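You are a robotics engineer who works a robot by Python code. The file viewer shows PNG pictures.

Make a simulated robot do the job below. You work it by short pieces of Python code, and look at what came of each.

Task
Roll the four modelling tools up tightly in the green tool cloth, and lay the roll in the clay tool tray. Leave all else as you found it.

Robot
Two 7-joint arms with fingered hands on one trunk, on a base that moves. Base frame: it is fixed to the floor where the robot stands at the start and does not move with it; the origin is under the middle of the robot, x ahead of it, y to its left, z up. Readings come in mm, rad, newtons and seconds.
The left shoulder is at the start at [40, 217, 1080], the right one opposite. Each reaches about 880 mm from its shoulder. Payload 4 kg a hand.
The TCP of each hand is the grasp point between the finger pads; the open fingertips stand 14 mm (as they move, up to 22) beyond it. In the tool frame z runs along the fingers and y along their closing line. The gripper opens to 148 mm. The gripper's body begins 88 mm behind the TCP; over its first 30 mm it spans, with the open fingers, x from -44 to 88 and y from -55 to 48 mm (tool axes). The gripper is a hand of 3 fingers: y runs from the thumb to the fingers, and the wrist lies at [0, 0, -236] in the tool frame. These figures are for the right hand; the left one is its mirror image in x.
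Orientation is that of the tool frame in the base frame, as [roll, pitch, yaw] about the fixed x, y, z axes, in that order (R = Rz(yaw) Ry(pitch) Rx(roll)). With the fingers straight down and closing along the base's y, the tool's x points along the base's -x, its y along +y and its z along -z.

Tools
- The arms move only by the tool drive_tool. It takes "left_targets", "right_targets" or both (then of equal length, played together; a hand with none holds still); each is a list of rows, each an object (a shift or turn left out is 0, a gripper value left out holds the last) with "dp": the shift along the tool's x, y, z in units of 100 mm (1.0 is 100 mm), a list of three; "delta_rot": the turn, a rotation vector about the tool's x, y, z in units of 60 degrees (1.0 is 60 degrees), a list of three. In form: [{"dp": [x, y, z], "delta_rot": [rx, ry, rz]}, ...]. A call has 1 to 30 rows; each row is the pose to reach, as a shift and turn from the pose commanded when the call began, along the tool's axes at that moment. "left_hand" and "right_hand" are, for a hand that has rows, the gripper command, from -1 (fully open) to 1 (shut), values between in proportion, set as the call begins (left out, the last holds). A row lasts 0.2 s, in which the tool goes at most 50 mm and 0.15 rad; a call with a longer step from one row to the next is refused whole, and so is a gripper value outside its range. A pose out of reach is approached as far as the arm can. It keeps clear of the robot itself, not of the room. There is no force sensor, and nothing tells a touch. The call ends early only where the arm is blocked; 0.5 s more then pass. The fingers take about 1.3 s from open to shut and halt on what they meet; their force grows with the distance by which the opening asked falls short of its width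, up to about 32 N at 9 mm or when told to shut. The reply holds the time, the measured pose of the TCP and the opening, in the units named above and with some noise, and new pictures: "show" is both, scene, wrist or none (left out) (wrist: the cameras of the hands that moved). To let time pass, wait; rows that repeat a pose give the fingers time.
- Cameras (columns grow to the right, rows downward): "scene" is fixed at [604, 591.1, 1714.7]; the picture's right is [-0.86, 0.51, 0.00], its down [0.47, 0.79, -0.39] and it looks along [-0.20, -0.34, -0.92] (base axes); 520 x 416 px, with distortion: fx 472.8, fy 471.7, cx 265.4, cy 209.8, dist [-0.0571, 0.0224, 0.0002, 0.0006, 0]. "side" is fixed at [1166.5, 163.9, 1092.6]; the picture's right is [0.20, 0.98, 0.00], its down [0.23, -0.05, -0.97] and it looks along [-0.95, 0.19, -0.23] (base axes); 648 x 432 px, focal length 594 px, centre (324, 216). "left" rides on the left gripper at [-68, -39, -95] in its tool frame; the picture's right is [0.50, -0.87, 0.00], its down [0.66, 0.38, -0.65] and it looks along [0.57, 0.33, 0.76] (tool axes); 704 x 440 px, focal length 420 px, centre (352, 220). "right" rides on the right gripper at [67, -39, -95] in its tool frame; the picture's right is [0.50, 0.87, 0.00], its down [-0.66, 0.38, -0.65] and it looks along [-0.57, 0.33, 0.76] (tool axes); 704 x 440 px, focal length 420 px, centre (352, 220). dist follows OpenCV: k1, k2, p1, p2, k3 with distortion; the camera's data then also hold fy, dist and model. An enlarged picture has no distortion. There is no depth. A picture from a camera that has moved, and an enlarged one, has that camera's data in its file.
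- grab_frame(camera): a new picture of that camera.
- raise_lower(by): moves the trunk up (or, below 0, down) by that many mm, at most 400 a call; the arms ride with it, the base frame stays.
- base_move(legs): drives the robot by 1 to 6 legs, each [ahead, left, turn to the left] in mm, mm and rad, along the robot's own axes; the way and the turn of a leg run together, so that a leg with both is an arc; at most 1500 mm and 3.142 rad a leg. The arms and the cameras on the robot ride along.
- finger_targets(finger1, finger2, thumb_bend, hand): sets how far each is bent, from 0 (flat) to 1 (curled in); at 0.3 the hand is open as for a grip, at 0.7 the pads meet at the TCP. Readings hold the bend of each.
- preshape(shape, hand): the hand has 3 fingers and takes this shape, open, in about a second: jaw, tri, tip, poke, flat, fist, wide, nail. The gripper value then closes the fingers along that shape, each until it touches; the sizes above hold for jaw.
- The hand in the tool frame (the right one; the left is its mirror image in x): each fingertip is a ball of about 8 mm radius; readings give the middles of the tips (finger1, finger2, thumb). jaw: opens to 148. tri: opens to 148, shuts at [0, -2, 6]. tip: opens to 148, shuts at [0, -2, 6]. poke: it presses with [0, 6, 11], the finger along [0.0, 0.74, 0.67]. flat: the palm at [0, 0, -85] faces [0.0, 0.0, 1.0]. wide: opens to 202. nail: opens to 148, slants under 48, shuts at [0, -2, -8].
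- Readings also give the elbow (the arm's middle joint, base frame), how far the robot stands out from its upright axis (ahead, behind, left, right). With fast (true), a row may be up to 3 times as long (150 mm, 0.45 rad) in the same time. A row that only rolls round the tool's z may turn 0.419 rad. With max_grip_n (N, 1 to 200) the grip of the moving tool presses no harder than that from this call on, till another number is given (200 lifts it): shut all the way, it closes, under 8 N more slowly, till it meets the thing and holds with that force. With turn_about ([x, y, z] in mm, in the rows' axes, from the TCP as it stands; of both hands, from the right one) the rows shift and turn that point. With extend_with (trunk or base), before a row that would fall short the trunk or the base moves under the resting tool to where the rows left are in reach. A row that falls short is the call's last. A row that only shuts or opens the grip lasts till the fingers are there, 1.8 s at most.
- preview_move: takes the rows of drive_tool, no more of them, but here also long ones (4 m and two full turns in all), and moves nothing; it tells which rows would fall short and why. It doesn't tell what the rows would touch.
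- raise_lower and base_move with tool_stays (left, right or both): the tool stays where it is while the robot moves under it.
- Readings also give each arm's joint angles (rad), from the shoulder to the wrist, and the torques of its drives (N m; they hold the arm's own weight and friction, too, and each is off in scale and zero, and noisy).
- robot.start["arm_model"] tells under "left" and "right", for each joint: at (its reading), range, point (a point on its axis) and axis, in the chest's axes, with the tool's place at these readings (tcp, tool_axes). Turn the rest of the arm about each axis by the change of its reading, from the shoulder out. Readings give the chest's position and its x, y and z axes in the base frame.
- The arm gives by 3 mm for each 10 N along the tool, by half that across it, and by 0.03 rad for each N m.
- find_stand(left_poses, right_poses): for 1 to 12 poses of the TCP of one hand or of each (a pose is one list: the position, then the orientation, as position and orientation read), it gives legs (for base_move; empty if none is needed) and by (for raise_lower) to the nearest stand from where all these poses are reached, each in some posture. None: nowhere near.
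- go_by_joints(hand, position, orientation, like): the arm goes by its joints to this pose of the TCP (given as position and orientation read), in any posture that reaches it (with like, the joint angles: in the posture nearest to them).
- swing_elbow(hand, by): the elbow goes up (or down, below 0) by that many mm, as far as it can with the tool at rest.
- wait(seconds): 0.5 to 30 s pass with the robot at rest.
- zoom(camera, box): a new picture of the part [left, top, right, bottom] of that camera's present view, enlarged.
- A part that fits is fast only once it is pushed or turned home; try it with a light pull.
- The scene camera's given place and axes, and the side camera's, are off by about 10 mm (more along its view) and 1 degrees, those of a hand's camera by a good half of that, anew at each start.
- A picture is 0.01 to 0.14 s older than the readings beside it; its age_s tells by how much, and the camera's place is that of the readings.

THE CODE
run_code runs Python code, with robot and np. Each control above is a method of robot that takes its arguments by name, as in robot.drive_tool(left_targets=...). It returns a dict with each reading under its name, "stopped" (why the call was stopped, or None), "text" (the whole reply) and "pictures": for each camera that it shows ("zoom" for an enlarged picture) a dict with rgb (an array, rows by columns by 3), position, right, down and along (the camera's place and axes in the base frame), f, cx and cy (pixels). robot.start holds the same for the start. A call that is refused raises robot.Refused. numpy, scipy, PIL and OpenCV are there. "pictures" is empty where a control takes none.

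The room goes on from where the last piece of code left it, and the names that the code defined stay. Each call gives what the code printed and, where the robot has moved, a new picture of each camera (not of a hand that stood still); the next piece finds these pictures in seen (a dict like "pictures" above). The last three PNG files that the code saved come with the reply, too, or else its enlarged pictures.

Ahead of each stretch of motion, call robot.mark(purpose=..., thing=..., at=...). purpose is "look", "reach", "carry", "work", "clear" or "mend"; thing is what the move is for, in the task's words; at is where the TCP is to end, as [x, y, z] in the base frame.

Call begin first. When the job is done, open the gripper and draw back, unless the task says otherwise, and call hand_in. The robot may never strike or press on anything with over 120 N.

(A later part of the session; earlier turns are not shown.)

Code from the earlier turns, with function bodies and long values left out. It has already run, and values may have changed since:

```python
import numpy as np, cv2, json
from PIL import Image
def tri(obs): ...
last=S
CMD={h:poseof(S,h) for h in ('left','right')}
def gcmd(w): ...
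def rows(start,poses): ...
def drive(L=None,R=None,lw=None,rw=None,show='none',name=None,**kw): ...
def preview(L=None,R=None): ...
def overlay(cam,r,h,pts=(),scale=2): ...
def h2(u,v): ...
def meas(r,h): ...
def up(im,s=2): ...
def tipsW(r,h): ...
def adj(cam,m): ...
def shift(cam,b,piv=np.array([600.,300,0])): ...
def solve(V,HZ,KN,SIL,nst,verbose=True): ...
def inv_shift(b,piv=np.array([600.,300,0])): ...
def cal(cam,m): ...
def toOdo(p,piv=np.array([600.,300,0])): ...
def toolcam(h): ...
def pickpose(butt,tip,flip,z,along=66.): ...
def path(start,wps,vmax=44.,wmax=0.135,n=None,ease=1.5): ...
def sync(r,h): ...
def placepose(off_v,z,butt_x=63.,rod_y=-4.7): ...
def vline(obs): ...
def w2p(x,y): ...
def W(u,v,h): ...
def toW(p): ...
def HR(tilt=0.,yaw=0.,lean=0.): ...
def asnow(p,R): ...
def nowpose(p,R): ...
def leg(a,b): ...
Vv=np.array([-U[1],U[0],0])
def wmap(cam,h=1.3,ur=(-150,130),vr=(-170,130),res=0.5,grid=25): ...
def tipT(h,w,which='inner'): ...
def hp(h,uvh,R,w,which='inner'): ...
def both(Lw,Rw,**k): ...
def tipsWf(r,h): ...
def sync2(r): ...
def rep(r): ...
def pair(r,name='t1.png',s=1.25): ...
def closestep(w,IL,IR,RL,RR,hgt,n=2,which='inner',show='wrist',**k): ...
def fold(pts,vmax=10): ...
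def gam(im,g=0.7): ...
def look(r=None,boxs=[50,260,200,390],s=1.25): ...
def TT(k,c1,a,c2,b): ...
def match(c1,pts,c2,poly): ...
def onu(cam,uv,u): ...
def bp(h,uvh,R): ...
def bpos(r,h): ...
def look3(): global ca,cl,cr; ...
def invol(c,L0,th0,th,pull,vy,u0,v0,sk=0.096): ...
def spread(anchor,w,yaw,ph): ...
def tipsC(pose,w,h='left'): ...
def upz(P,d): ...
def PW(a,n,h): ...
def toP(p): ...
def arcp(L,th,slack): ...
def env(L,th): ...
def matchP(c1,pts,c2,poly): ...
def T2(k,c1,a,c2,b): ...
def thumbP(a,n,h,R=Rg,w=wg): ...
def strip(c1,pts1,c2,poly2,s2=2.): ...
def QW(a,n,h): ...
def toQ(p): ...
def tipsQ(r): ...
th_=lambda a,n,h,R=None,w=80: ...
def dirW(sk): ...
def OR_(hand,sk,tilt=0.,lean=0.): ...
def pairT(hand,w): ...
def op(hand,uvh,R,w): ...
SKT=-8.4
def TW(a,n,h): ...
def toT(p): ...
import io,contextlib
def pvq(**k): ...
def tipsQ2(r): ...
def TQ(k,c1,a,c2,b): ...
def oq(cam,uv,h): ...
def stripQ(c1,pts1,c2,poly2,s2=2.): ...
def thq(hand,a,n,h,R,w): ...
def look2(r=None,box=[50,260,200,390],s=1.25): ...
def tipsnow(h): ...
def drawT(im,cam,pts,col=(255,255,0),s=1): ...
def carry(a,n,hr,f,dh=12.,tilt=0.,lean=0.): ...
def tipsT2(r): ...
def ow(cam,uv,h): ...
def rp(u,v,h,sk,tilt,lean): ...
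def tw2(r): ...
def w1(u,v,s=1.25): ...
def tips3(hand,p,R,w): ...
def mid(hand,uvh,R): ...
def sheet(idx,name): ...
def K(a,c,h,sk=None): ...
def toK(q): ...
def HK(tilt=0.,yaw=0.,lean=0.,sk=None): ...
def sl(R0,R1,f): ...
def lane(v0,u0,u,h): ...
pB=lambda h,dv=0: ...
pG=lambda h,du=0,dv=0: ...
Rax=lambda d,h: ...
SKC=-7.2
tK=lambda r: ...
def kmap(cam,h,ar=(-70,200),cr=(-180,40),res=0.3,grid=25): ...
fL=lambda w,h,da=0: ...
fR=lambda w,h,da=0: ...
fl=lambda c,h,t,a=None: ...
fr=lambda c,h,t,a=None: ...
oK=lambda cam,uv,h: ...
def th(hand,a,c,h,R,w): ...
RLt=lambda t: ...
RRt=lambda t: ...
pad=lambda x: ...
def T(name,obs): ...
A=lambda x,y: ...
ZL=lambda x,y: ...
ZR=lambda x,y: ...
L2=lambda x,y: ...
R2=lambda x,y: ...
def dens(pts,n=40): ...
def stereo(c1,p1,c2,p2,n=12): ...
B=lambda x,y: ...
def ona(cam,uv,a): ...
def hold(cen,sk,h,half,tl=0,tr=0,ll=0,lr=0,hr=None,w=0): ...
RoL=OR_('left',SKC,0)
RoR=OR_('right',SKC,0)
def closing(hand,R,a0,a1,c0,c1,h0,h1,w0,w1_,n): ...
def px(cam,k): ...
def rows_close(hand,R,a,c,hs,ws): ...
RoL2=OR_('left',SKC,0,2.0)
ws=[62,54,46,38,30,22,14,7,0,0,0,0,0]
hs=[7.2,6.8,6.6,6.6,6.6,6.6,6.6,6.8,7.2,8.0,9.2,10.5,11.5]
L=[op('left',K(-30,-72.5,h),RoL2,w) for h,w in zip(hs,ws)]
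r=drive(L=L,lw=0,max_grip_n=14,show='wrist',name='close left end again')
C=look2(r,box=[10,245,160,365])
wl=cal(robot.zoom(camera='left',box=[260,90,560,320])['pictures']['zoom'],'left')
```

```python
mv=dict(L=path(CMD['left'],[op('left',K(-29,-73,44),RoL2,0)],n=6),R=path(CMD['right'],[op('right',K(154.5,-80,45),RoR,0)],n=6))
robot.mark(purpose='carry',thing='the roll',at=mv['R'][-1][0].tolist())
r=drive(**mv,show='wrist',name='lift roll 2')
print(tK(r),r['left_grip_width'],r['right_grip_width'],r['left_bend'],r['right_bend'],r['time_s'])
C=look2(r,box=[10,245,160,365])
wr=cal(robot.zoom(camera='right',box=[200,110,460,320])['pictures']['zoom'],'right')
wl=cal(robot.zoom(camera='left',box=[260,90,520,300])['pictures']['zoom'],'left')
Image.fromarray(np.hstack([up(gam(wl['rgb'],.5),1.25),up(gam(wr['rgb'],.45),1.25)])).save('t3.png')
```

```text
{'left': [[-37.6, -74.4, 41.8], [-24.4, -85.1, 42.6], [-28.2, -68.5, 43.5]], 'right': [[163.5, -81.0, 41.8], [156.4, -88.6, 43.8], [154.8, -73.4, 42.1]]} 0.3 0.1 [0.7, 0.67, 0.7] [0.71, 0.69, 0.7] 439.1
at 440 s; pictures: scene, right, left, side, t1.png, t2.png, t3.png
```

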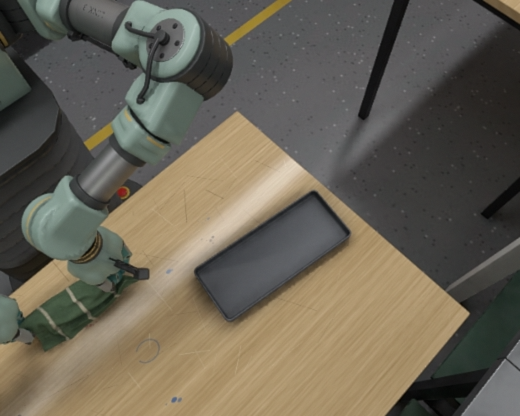

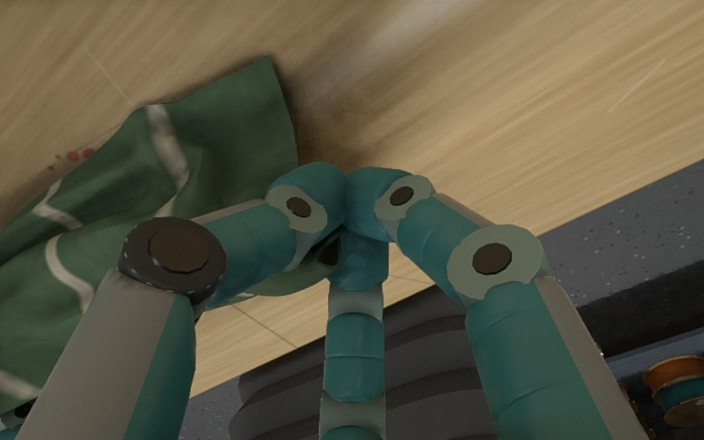

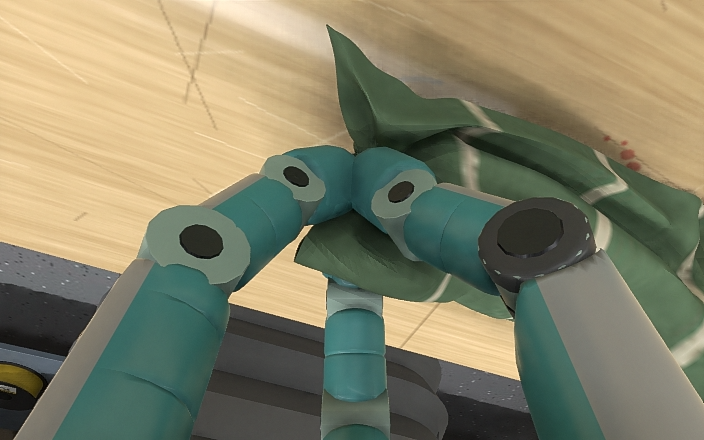

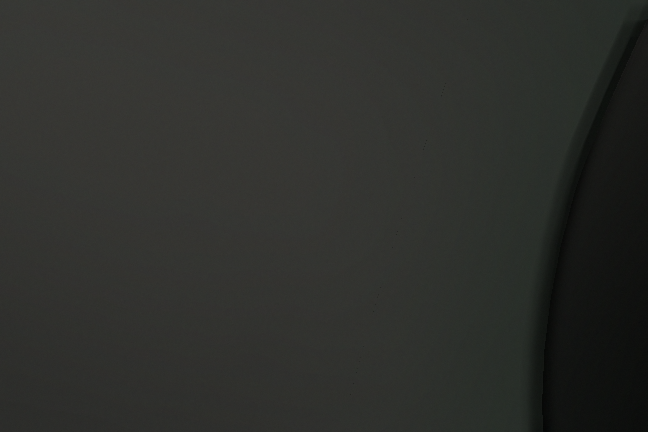

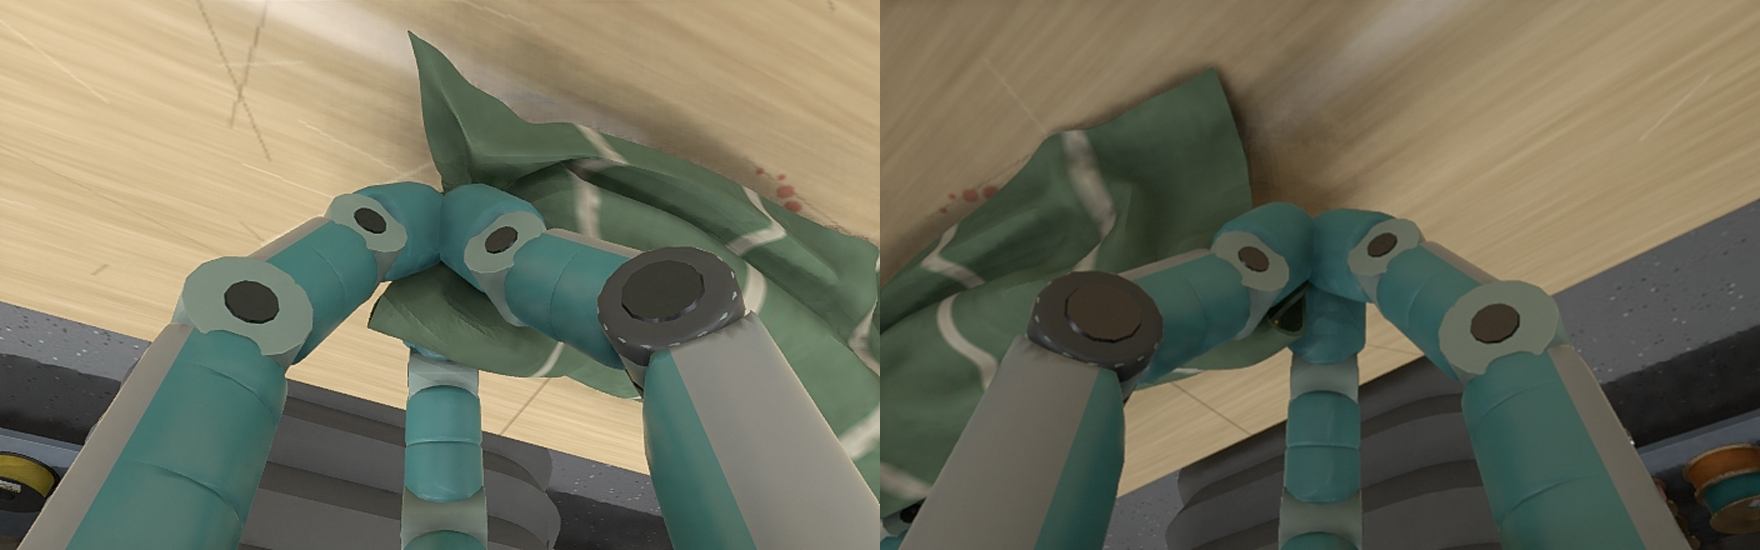

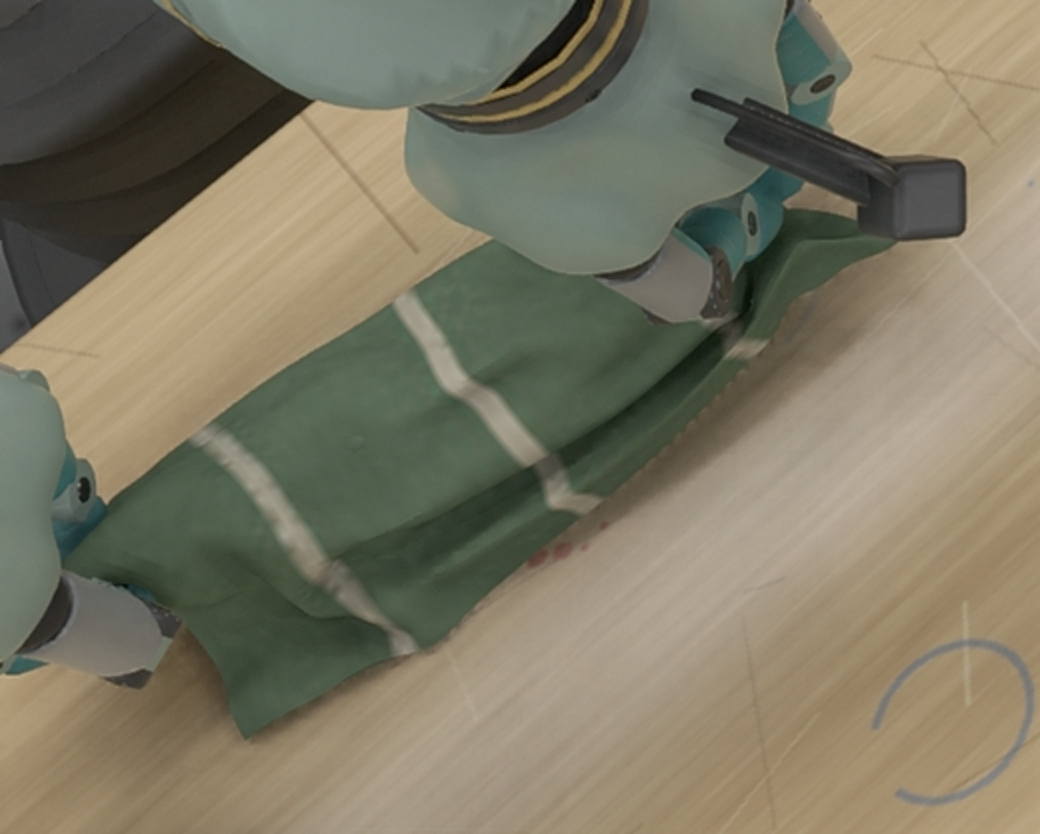

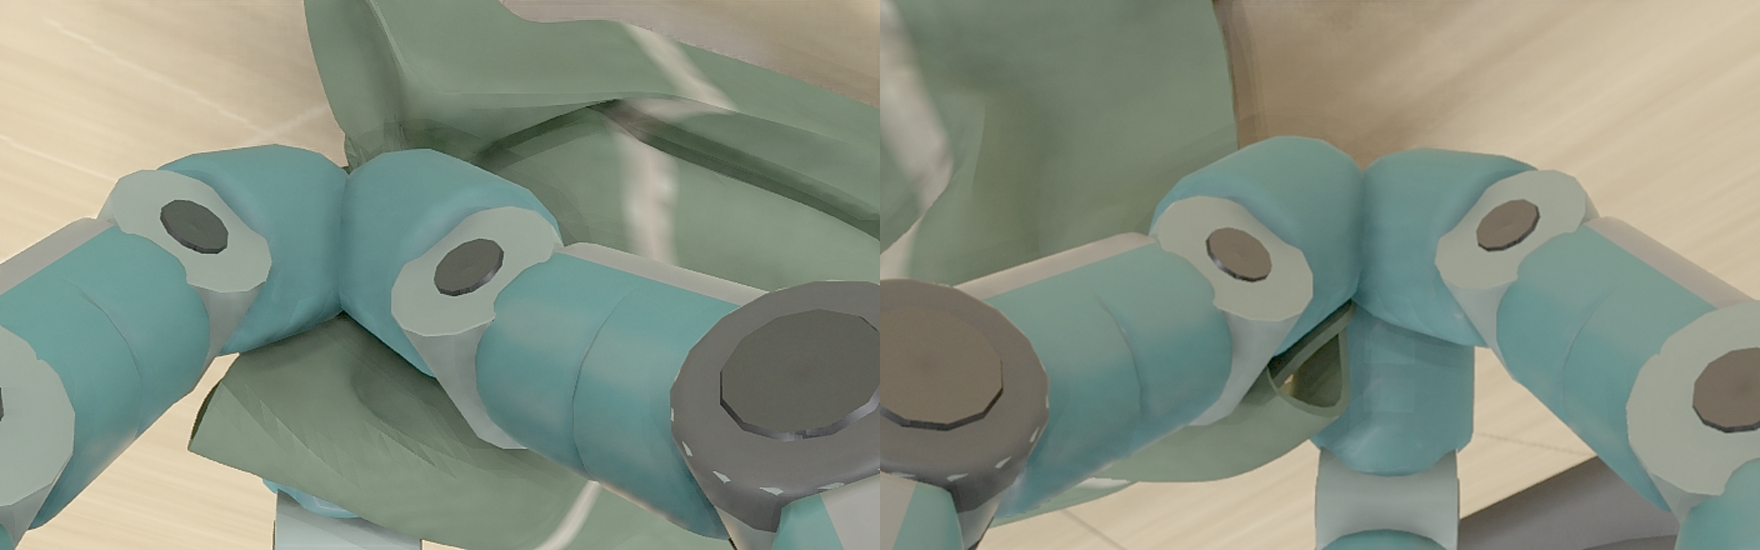

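```python
print('s1'); stereo(C['left'],[w1(545,375),w1(557,345)],C['scene'],[h2(600,255),h2(640,290),h2(690,315),h2(720,325)],n=2)
print('mid R'); stereo(C['right'],[w1(990-880,375),w1(965-880,345),w1(947-880,320),w1(950-880,298)],C['scene'],[h2(403,297),h2(450,380),h2(490,410),h2(535,455)],n=6)
print('mid L'); stereo(C['left'],[w1(748,310),w1(760,290),w1(752,265)],C['scene'],[h2(403,297),h2(450,380),h2(490,410),h2(535,455)],n=4)
print('s3 L'); stereo(C['left'],[w1(845,445),w1(878,415)],C['scene'],[h2(200,432),h2(250,475),h2(290,530),h2(325,575)],n=3)
T('mid hem',[(C['left'],w1(750,193)),(C['right'],w1(950-880,232)),(C['scene'],h2(597,505))])
T('mid ridge',[(C['left'],w1(778,232)),(C['right'],w1(930-880,262)),(C['scene'],h2(558,497))])
T('s1 hem',[(C['left'],w1(583,128)),(C['scene'],h2(760,345))])
T('s3 hem',[(C['right'],w1(1073-880,132)),(C['scene'],h2(408,652))])
T('R corner',[(C['right'],w1(1213-880,68)),(C['scene'],h2(247,738))])
Image.fromarray(kmap(C['scene'],30,ar=(-70,210),cr=(-130,20),res=0.22)).save('t1.png')
wr=cal(robot.zoom(camera='right',box=[290,200,390,290])['pictures']['zoom'],'right')
g=wr['rgb'].astype(float); g=np.clip((g-5)/(90-5),0,1)**0.7*255
Image.fromarray(up(g.astype(np.uint8),1.6)).save('t2.png')
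```

```text
s1
   [  3.5 -75.5  61.6] 5.5
   [  6.7 -77.4  51. ] 2.5
mid R
   [ 55.2 -69.   44. ] 0.0
   [ 53.8 -64.5  41.3] 0.0
   [ 52.5 -60.   38.6] 0.1
   [ 51.8 -55.4  36.1] 0.0
   [ 51.2 -51.4  33. ] 0.0
   [ 51.3 -48.9  27.4] 0.0
mid L
   [ 51.1 -53.3  37.7] 0.0
   [ 50.4 -49.3  36.3] 0.0
   [ 50.3 -47.   32.4] 0.1
   [ 51.  -47.   26.7] 0.9
s3 L
   [106.9 -70.9  50. ] 0.0
   [106.6 -64.6  48.4] 0.0
   [106.3 -58.4  47. ] 0.0
mid hem [ 48.8 -35.6   5.5] [0.9 2.  1.6]
mid ridge [ 52.4 -37.1  21.8] [0.8 1.4 0.7]
s1 hem [-10.1 -41.3  16.9] [0.2 0.2]
s3 hem [107.3 -32.2   3. ] [1.2 1.2]
R corner [151.8 -38.3   1.4] [1.1 1.1]
at 443 s; pictures: t1.png, t2.png
```

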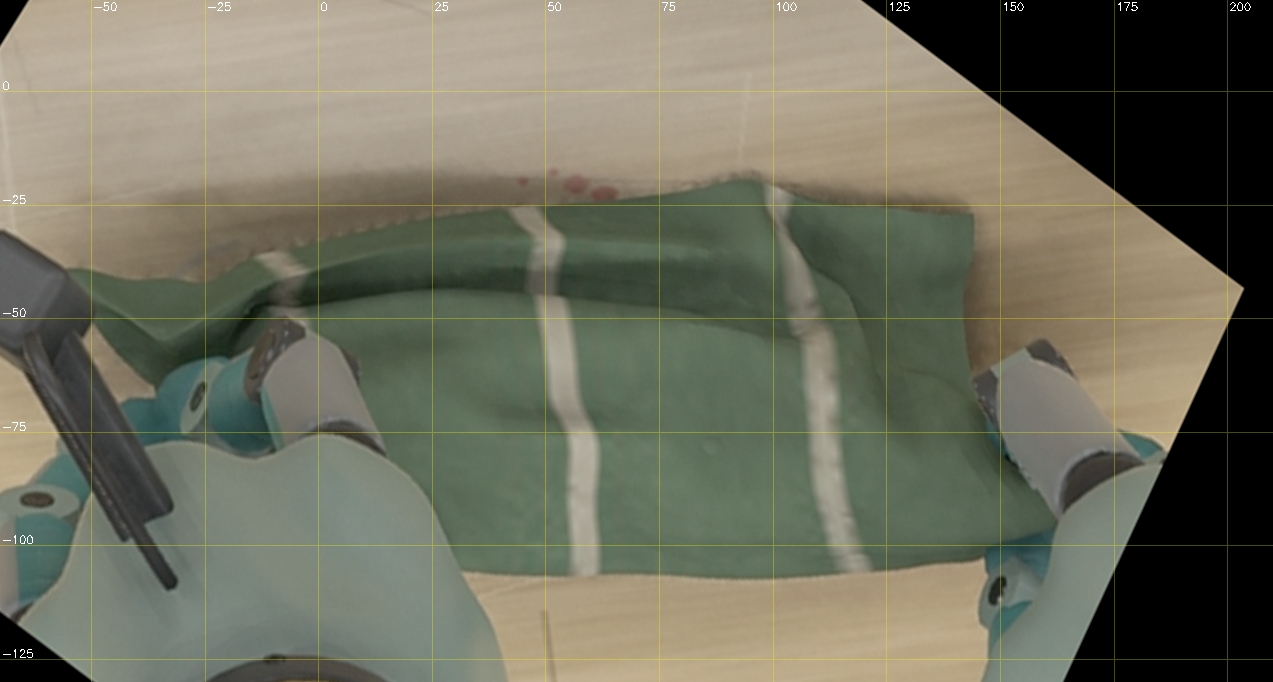

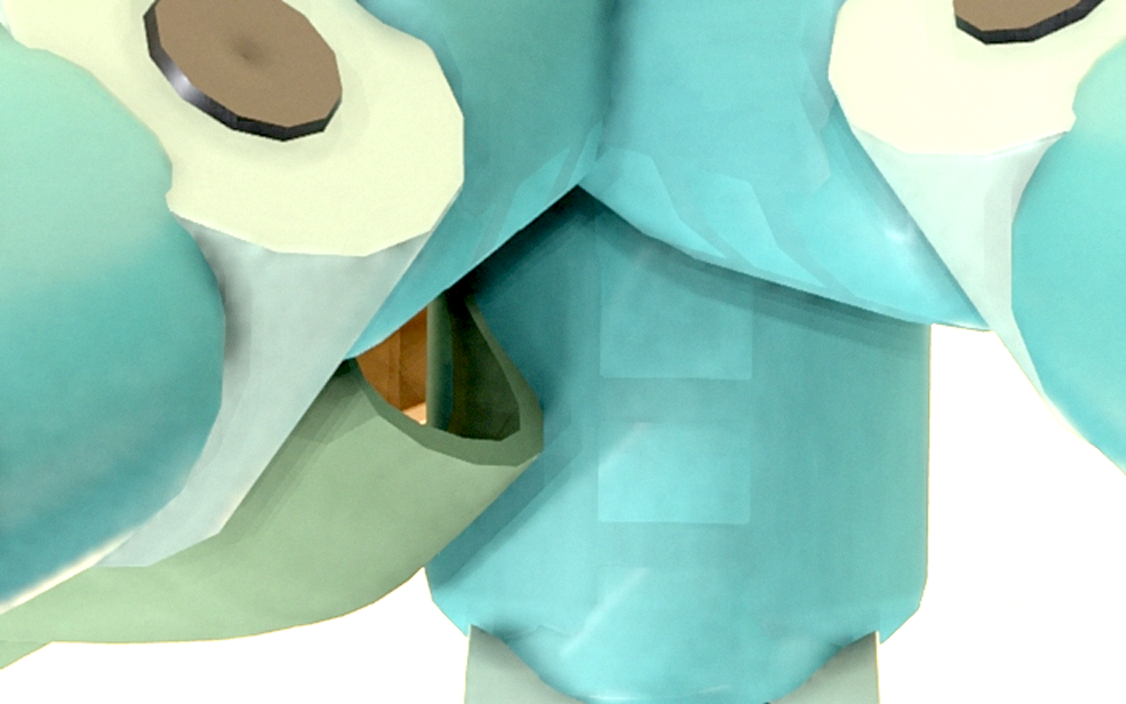

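```python
mv=dict(L=path(CMD['left'],[op('left',K(-29,-73,16),RoL2,0)],n=4),R=path(CMD['right'],[op('right',K(154.5,-80,16),RoR,0)],n=4))
robot.mark(purpose='mend',thing='right end of the roll: set down for a deeper pinch',at=mv['R'][-1][0].tolist())
r=drive(**mv,show='wrist',name='set down for right regrip')
print(tK(r),r['left_grip_width'],r['right_grip_width'],r['left_bend'],r['right_bend'],r['time_s'])
C=look2(r,box=[10,245,160,365])
```

```text
{'left': [[-38.4, -74.9, 13.2], [-26.4, -85.3, 13.3], [-30.2, -68.8, 14.2]], 'right': [[163.6, -81.1, 13.9], [156.0, -87.2, 15.8], [154.4, -74.0, 14.6]]} 0.3 0.1 [0.7, 0.67, 0.7] [0.71, 0.7, 0.7] 444.5
at 445 s; pictures: scene, right, left, side, t1.png, t2.png
```

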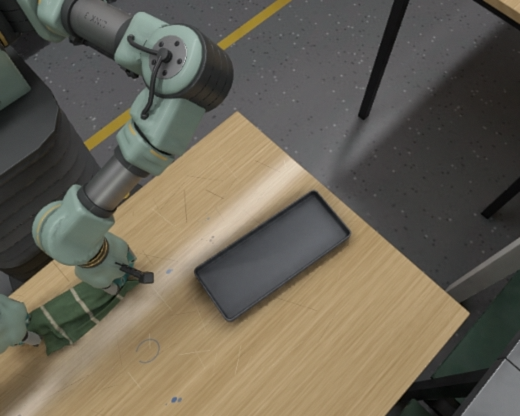

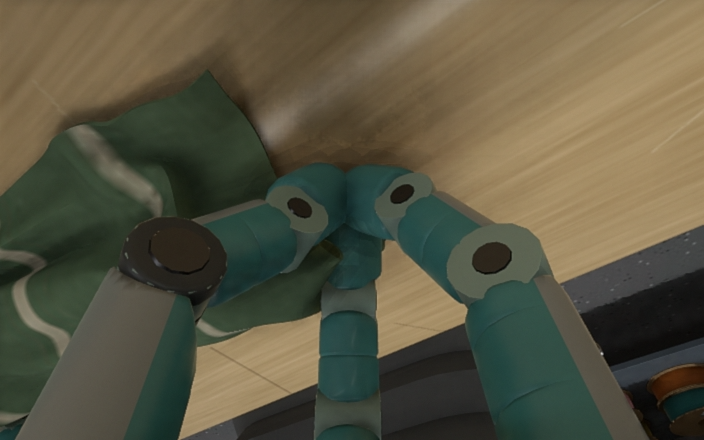

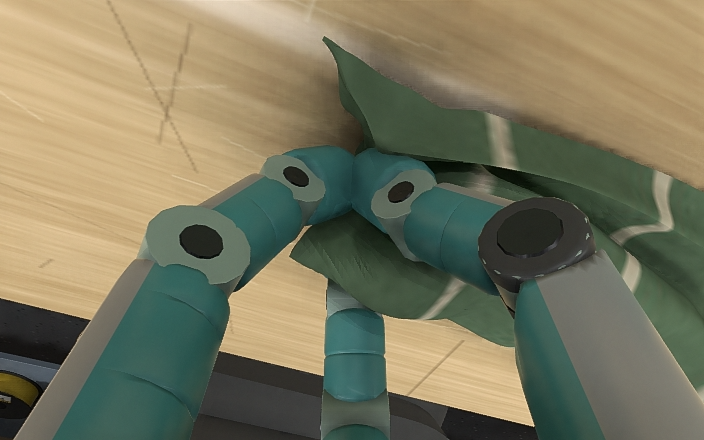

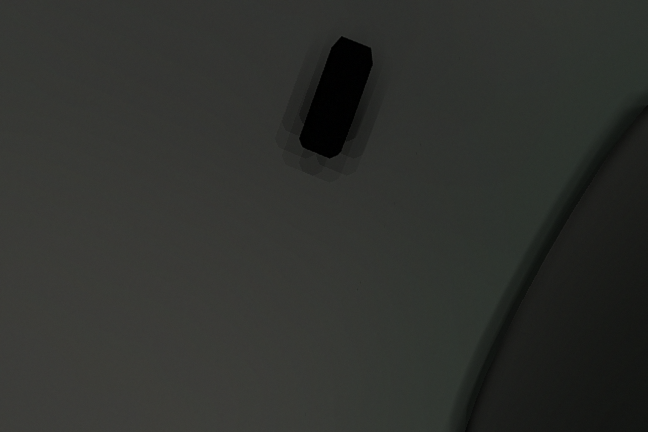

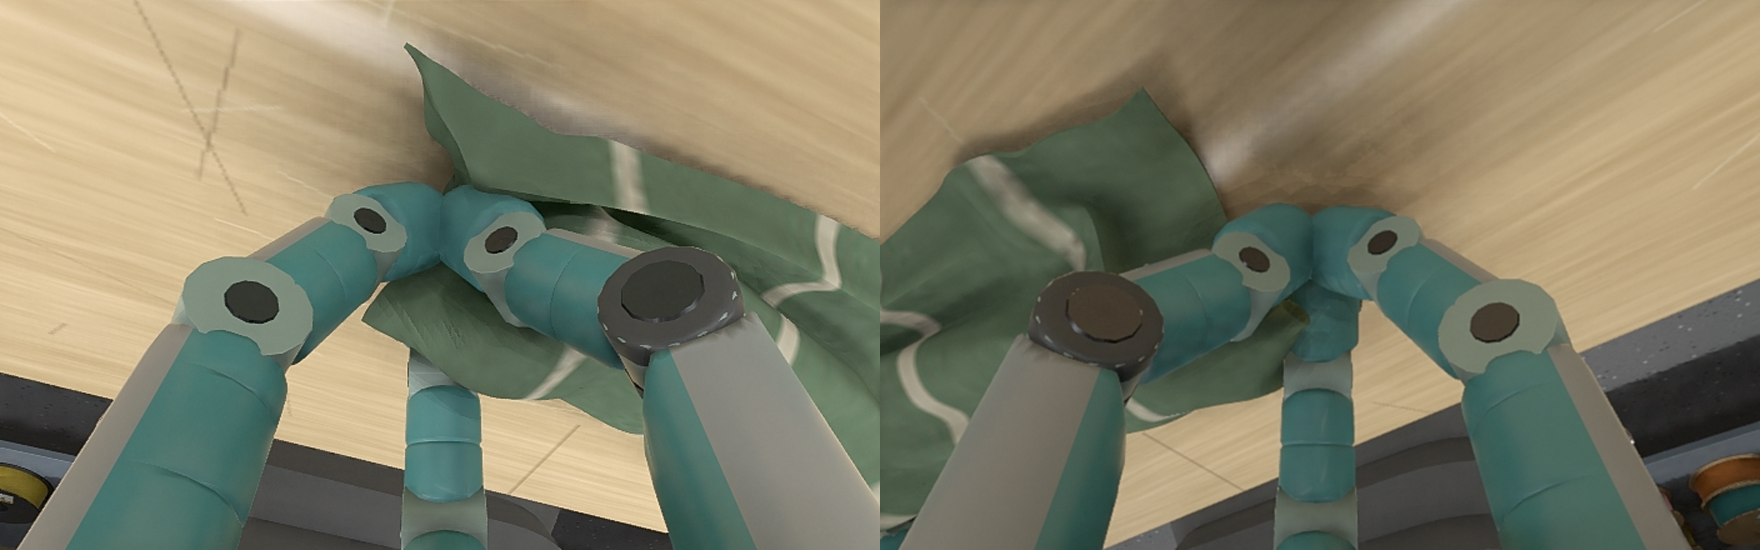

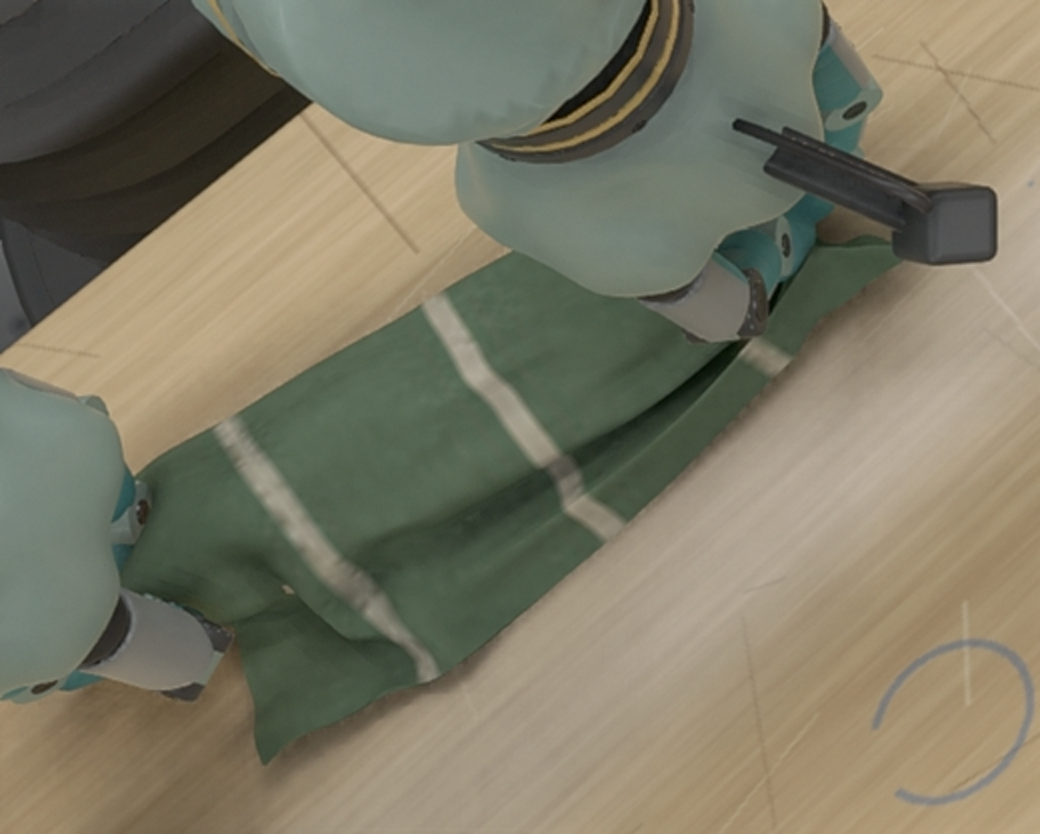

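```python
Rw=[op('right',K(160,-80,26),RoR,40),op('right',K(160,-78,34),RoR,72)]
r=drive(R=path(CMD['right'],Rw,n=4,ease=1.0),rw=72,max_grip_n=200,show='wrist',name='open right end')
print(tK(r),r['left_grip_width'],r['right_grip_width'],r['left_bend'])
C=look2(r,box=[10,245,160,365])
wr=cal(robot.zoom(camera='right',box=[90,60,410,300])['pictures']['zoom'],'right')
Image.fromarray(up(gam(wr['rgb'],.45),1.6)).save('t3.png')
```

```text
{'left': [[-38.4, -74.7, 13.2], [-26.5, -85.1, 13.4], [-30.3, -68.5, 14.3]], 'right': [[224.0, -76.4, 33.6], [158.6, -114.4, 33.0], [158.4, -38.1, 33.4]]} 0.3 71.6 [0.7, 0.67, 0.7]
at 446 s; pictures: scene, right, side, t1.png, t2.png, t3.png
```

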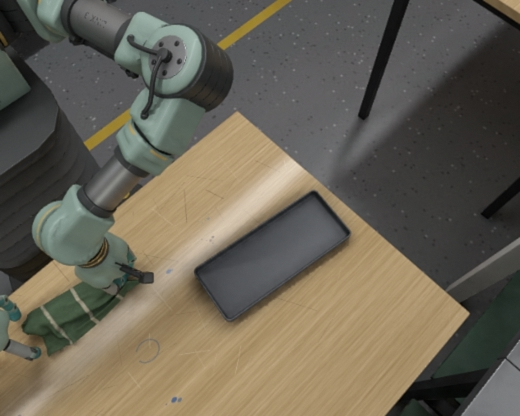

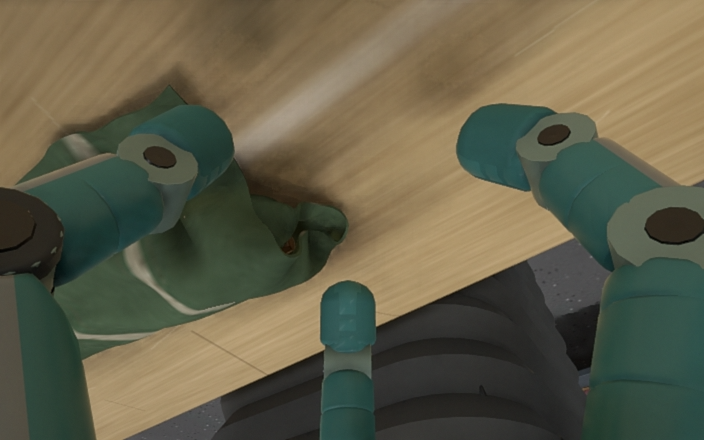

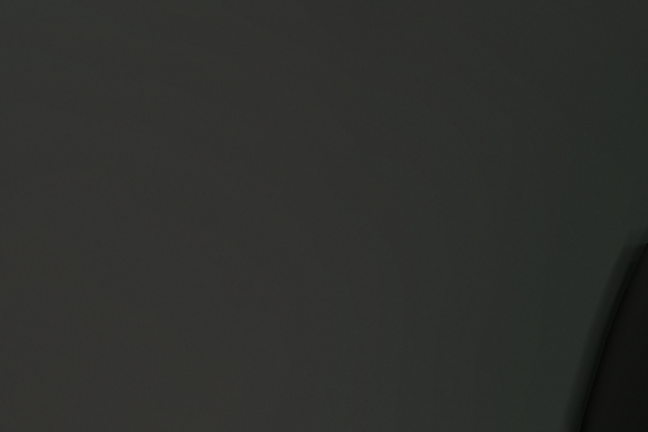

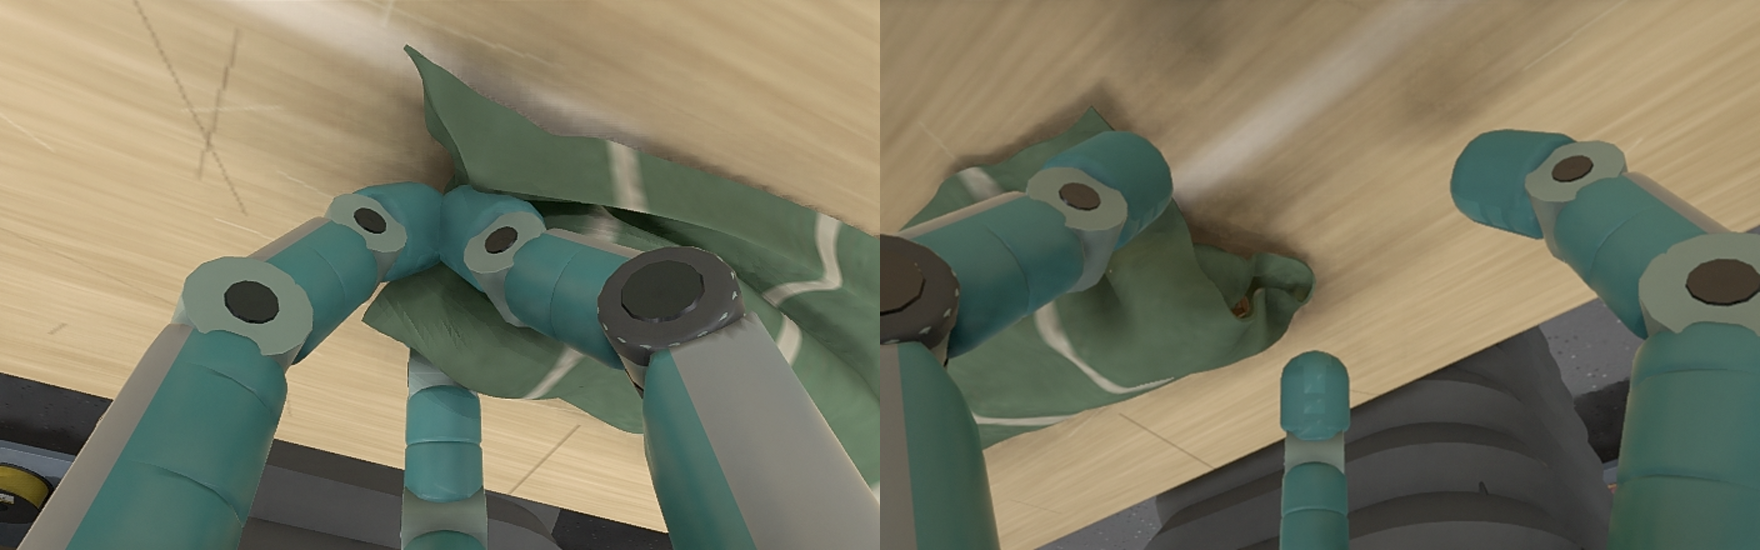

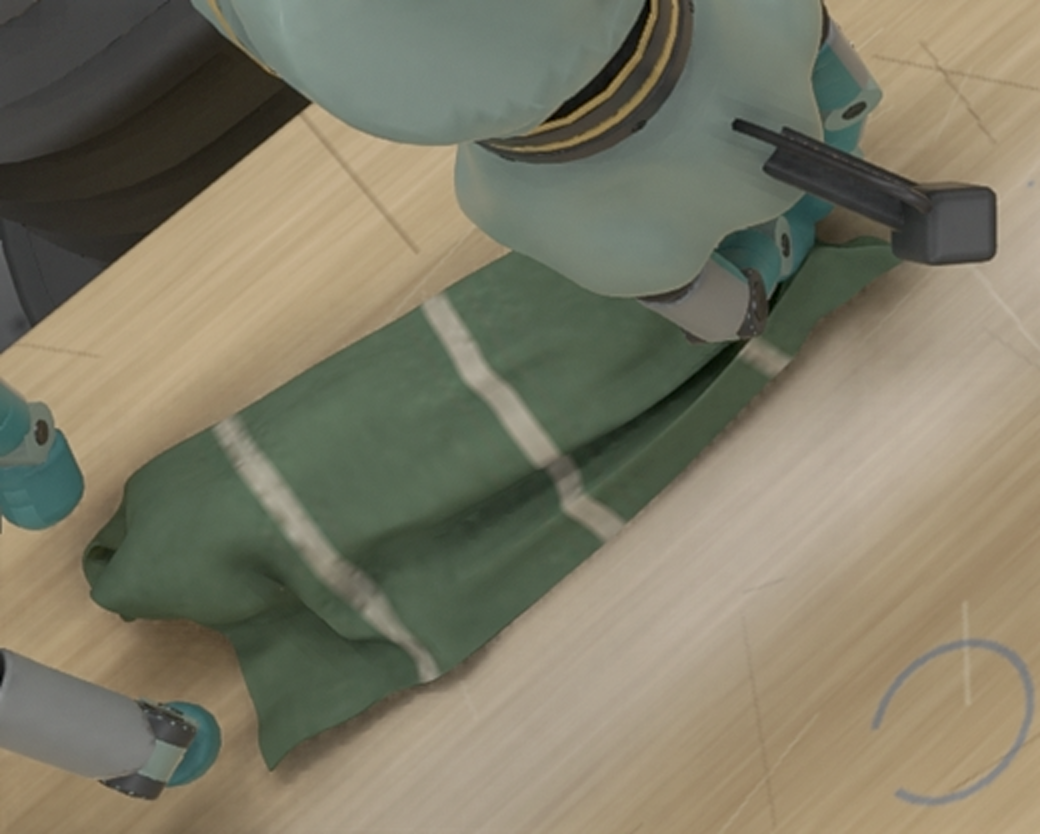

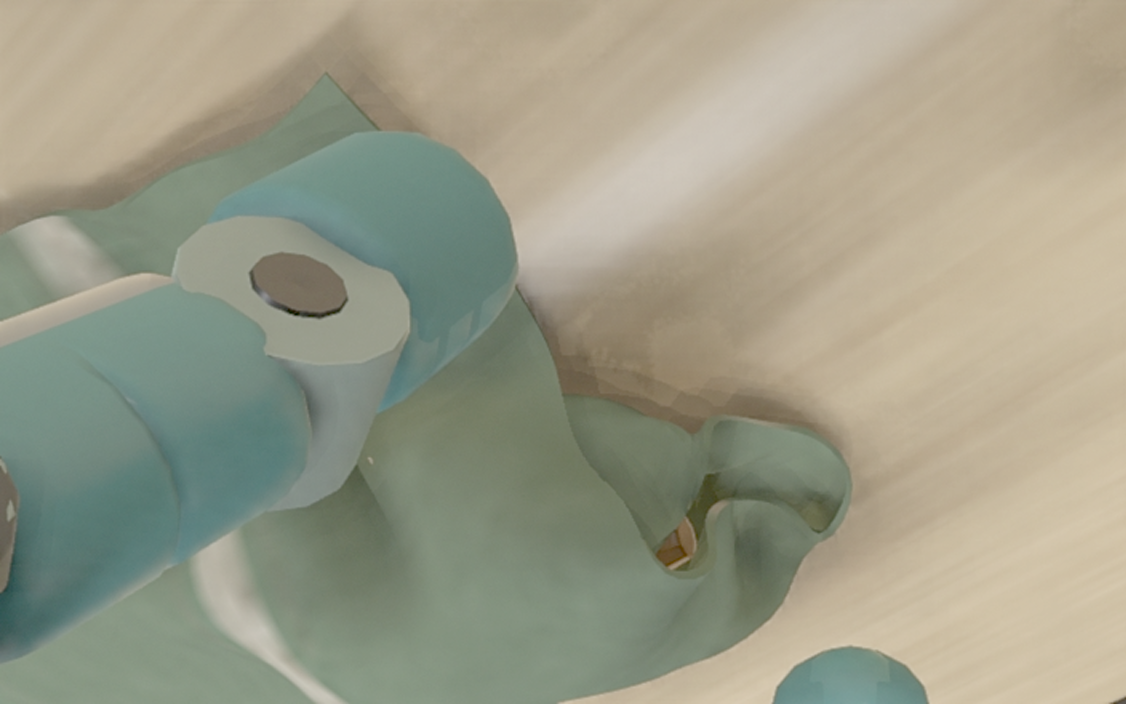

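```python
zr=cal(robot.zoom(camera='scene',box=[10,305,70,353])['pictures']['zoom'],'scene')
Image.fromarray(up(gam(zr['rgb'],.55),2)).save('t1.png')
wr3=cal(robot.zoom(camera='right',box=[235,185,365,285])['pictures']['zoom'],'right')
g=wr3['rgb'].astype(float); g=np.clip((g-5)/(100-5),0,1)**0.7*255
Image.fromarray(up(g.astype(np.uint8),1.6)).save('t2.png')
Image.fromarray(np.vstack([kmap(C['scene'],10,ar=(-70,210),cr=(-130,0),res=0.25),kmap(C['right'],8,ar=(-70,210),cr=(-130,0),res=0.25)])).save('t3.png')
print('butt',[oK(wr,B(683,545),h) for h in (6,9,14,20)])
print('tongue',[oK(wr,B(850,480),h) for h in (2,6,10)],[oK(wr,B(715,420),h) for h in (2,6,10)])
```

```text
butt [[140.1, -99.3, 6.0], [142.0, -97.1, 9.0], [145.3, -93.4, 14.0], [149.1, -89.0, 20.0]]
tongue [[164.7, -103.6, 2.0], [166.4, -100.6, 6.0], [168.2, -97.7, 10.0]] [[154.4, -85.5, 2.0], [156.6, -83.1, 6.0], [158.7, -80.7, 10.0]]
at 446 s; pictures: t1.png, t2.png, t3.png
```

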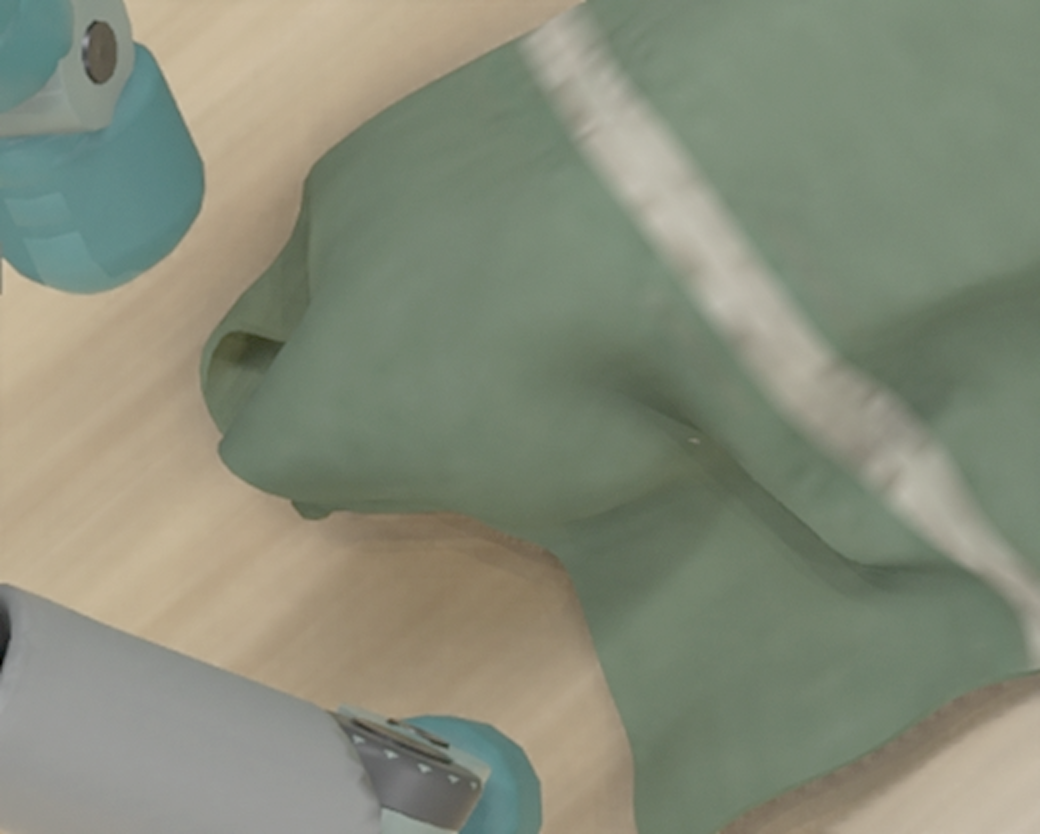

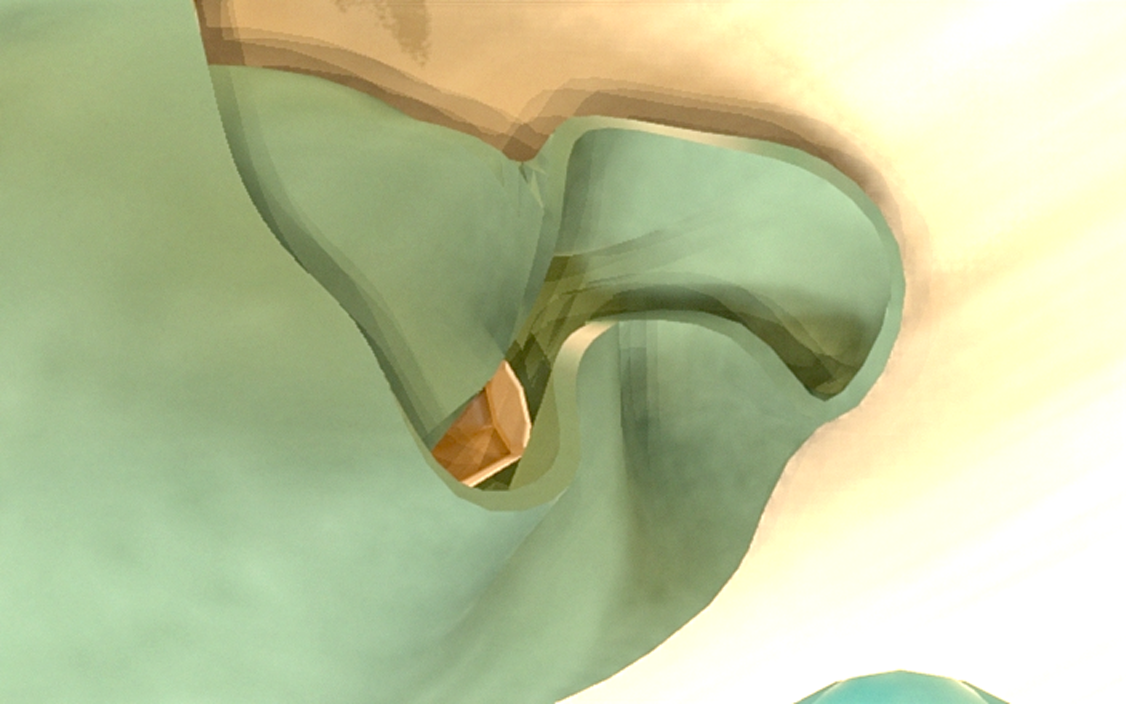

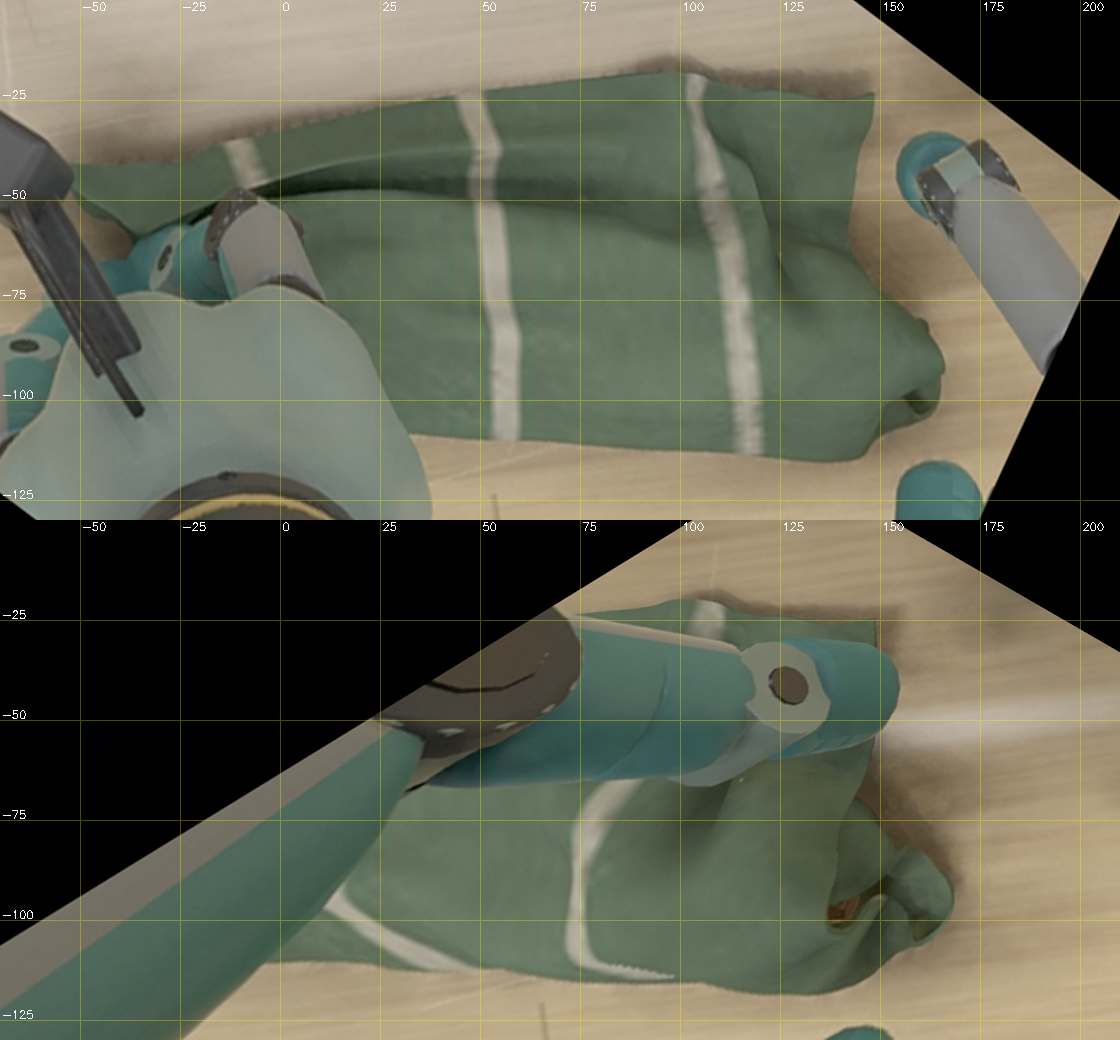

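```python
def gapc(hand,uvh,R,w):
    """pose with the middle of the gap between the thumb and the line of the two fingers at uvh"""
    r_=w/2+8
    return W(*uvh)-R.apply(np.array([0,-0.25*r_,6])),R
for aT in (35,45):
  for n_,h_ in ((-105,55),(0,40),(0,12),(8,12)):
    res=[]
    for tr,lr in ((0,0),(0,5),(5,0),(5,5),(10,0),(10,5),(5,10),(10,10),(15,5),(15,10),(10,15),(15,15)):
        r_=gapc('right',TW(aT,n_,h_),HK(tr,0,lr,sk=SKT),36)
        l=op('left',TW(aT-110,n_,h_+45),OR_('left',SKT,0,-10),0)
        s=pvq(**both([l],[r_],vmax=44.))
        if s.startswith('every'): res.append((tr,lr))
        if len(res)>=3: break
    print(aT,n_,h_,res if res else s)
r_=gapc('right',TW(40,5,12),HK(0,0,0,sk=SKT),36); l=op('left',TW(-70,5,55),OR_('left',SKT,0,-10),0)
with contextlib.redirect_stdout(io.StringIO()): pv=preview(**both([l],[r_],vmax=44.))
print(pv['text'][:900])
```

```text
35 -105 55 [(5, 10), (10, 10), (15, 10)]
35 0 40 [(10, 15), (15, 15)]
35 0 12 [(15, 15)]
35 8 12 [(15, 15)]
45 -105 55 [(5, 10), (10, 10), (15, 10)]
45 0 40 [(10, 15), (15, 15)]
45 0 12 [(10, 15), (15, 15)]
45 8 12 [(10, 15), (15, 15)]
right hand would fall short: row 10, 11, 12 (row 10: joint 2 at its end (1 is at the shoulder); short by 21.0 mm and 0.017 rad; no clear posture reaches the last pose from here; it does with the base 71.0 mm ahead and 71.0 to the left and the trunk moved by -150.0; with extend_with the robot looks for a place from which the rows are in reach)
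left fingertips at the last pose, as now bent (base frame): [[355.0, 375.0, 900.0], [366.0, 365.0, 903.0], [362.0, 381.0, 902.0]]
right fingertips at the last pose, as now bent (base frame): [[513.0, 360.0, 861.0], [437.0, 355.0, 861.0], [471.0, 423.0, 861.0]]
at 446 s; pictures: scene, side
```

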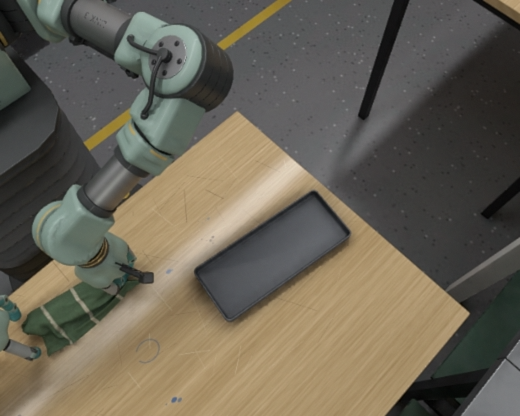

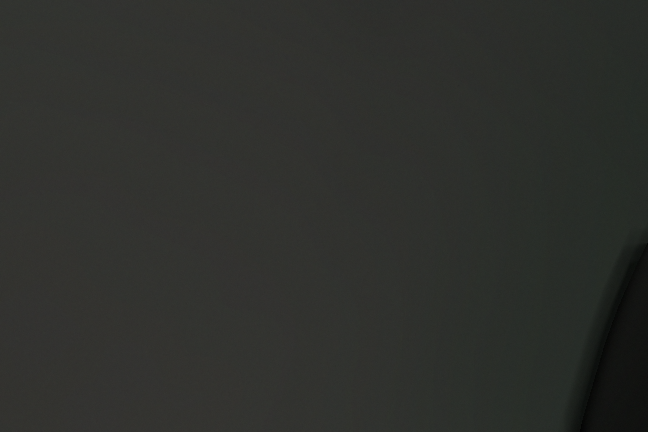

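```python
P6=lambda pr:[float(x) for x in pr[0]]+[float(x) for x in pr[1].as_euler('xyz')]
Rp=[gapc('right',K(85,-84,10),HK(0),90),gapc('right',TW(42,-105,55),HK(0,0,0,sk=SKT),36),gapc('right',TW(42,5,12),HK(0,0,0,sk=SKT),36),gapc('right',TW(42,0,90),HK(0,0,0,sk=SKT),36)]
Lp=[op('left',K(-24,-75,60),OR_('left',SKC,0,-10),0),op('left',TW(-68,-105,100),OR_('left',SKT,0,-10),0),op('left',TW(-68,5,15),OR_('left',SKT,0,-10),0),op('left',TW(-68,5,90),OR_('left',SKT,0,-10),0)]
print(robot.find_stand(left_poses=[P6(x) for x in Lp],right_poses=[P6(x) for x in Rp])['text'][:600])
print(robot.start['arm_model']['right'])
print(last['right_joint angles'],last['left_joint angles'],last['stands out'],last['chest position'],last['robot x, y, heading'])
print('base in W',toW([821.9,-128.7,0]).round(0),'heading vs V',np.degrees(1.764-np.arctan2(Vv[1],Vv[0])))
Image.fromarray(np.hstack([robot.start['pictures']['side']['rgb'][:416],robot.start['pictures']['scene']['rgb']])).save('t1.png')
```

```text
legs: [[75.0, 150.0, 0.0], [0.0, 0.0, 0.262]]
by: -300.0
{'at': [2.10504, 0.02182, -1.58354, 1.3357, 2.7948, -2.07991, 0.47613], 'range': [[-1.15192, 2.96706], [-0.40143, 2.56563], [-2.56563, 2.56563], [0.03491, 2.51327], [-2.86234, 2.86234], [-2.86234, 2.86234], [-3.00197, 3.00197]], 'point': [[35.7, -149.0, 0.6], [35.7, -219.2, 0.4], [129.7, -221.7, 56.6], [350.0, -197.5, 187.7], [394.9, -119.3, 213.5], [437.3, 63.3, 236.5], [437.7, 63.6, 181.5]], 'axis': [[0.0, -1.0, -0.0024], [0.5126, 0.0021, -0.8587], [0.8584, -0.0231, 0.5124], [-0.5123, 0.0107, 0.8588], [0.2246, 0.9668, 0.122], [0.7735, 0.3997, -0.4919], [0.0081, 0.005, -1.0]], 'slides': [False, False, False, False, False, False, False], 'tcp': [439.2, 64.5, 0.8], 'tool_axes': [[-1.0, -0.0003, -0.0081], [-0.0004, 1.0, 0.005], [0.0081, 0.005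, -1.0]]}
[1.127, 0.7, -1.206, 2.25, 2.19, -2.316, -1.253] [1.796, 0.251, -2.1, 1.997, -1.913, 1.283, 0.695] [504.0, 276.0, 351.0, 504.0] [820.3, -120.2, 1179.4] [821.9, -128.7, 1.764]
base in W [  -4. -476. -849.] heading vs V -1.1172673140797
at 446 s; pictures: scene, side, t1.png
```

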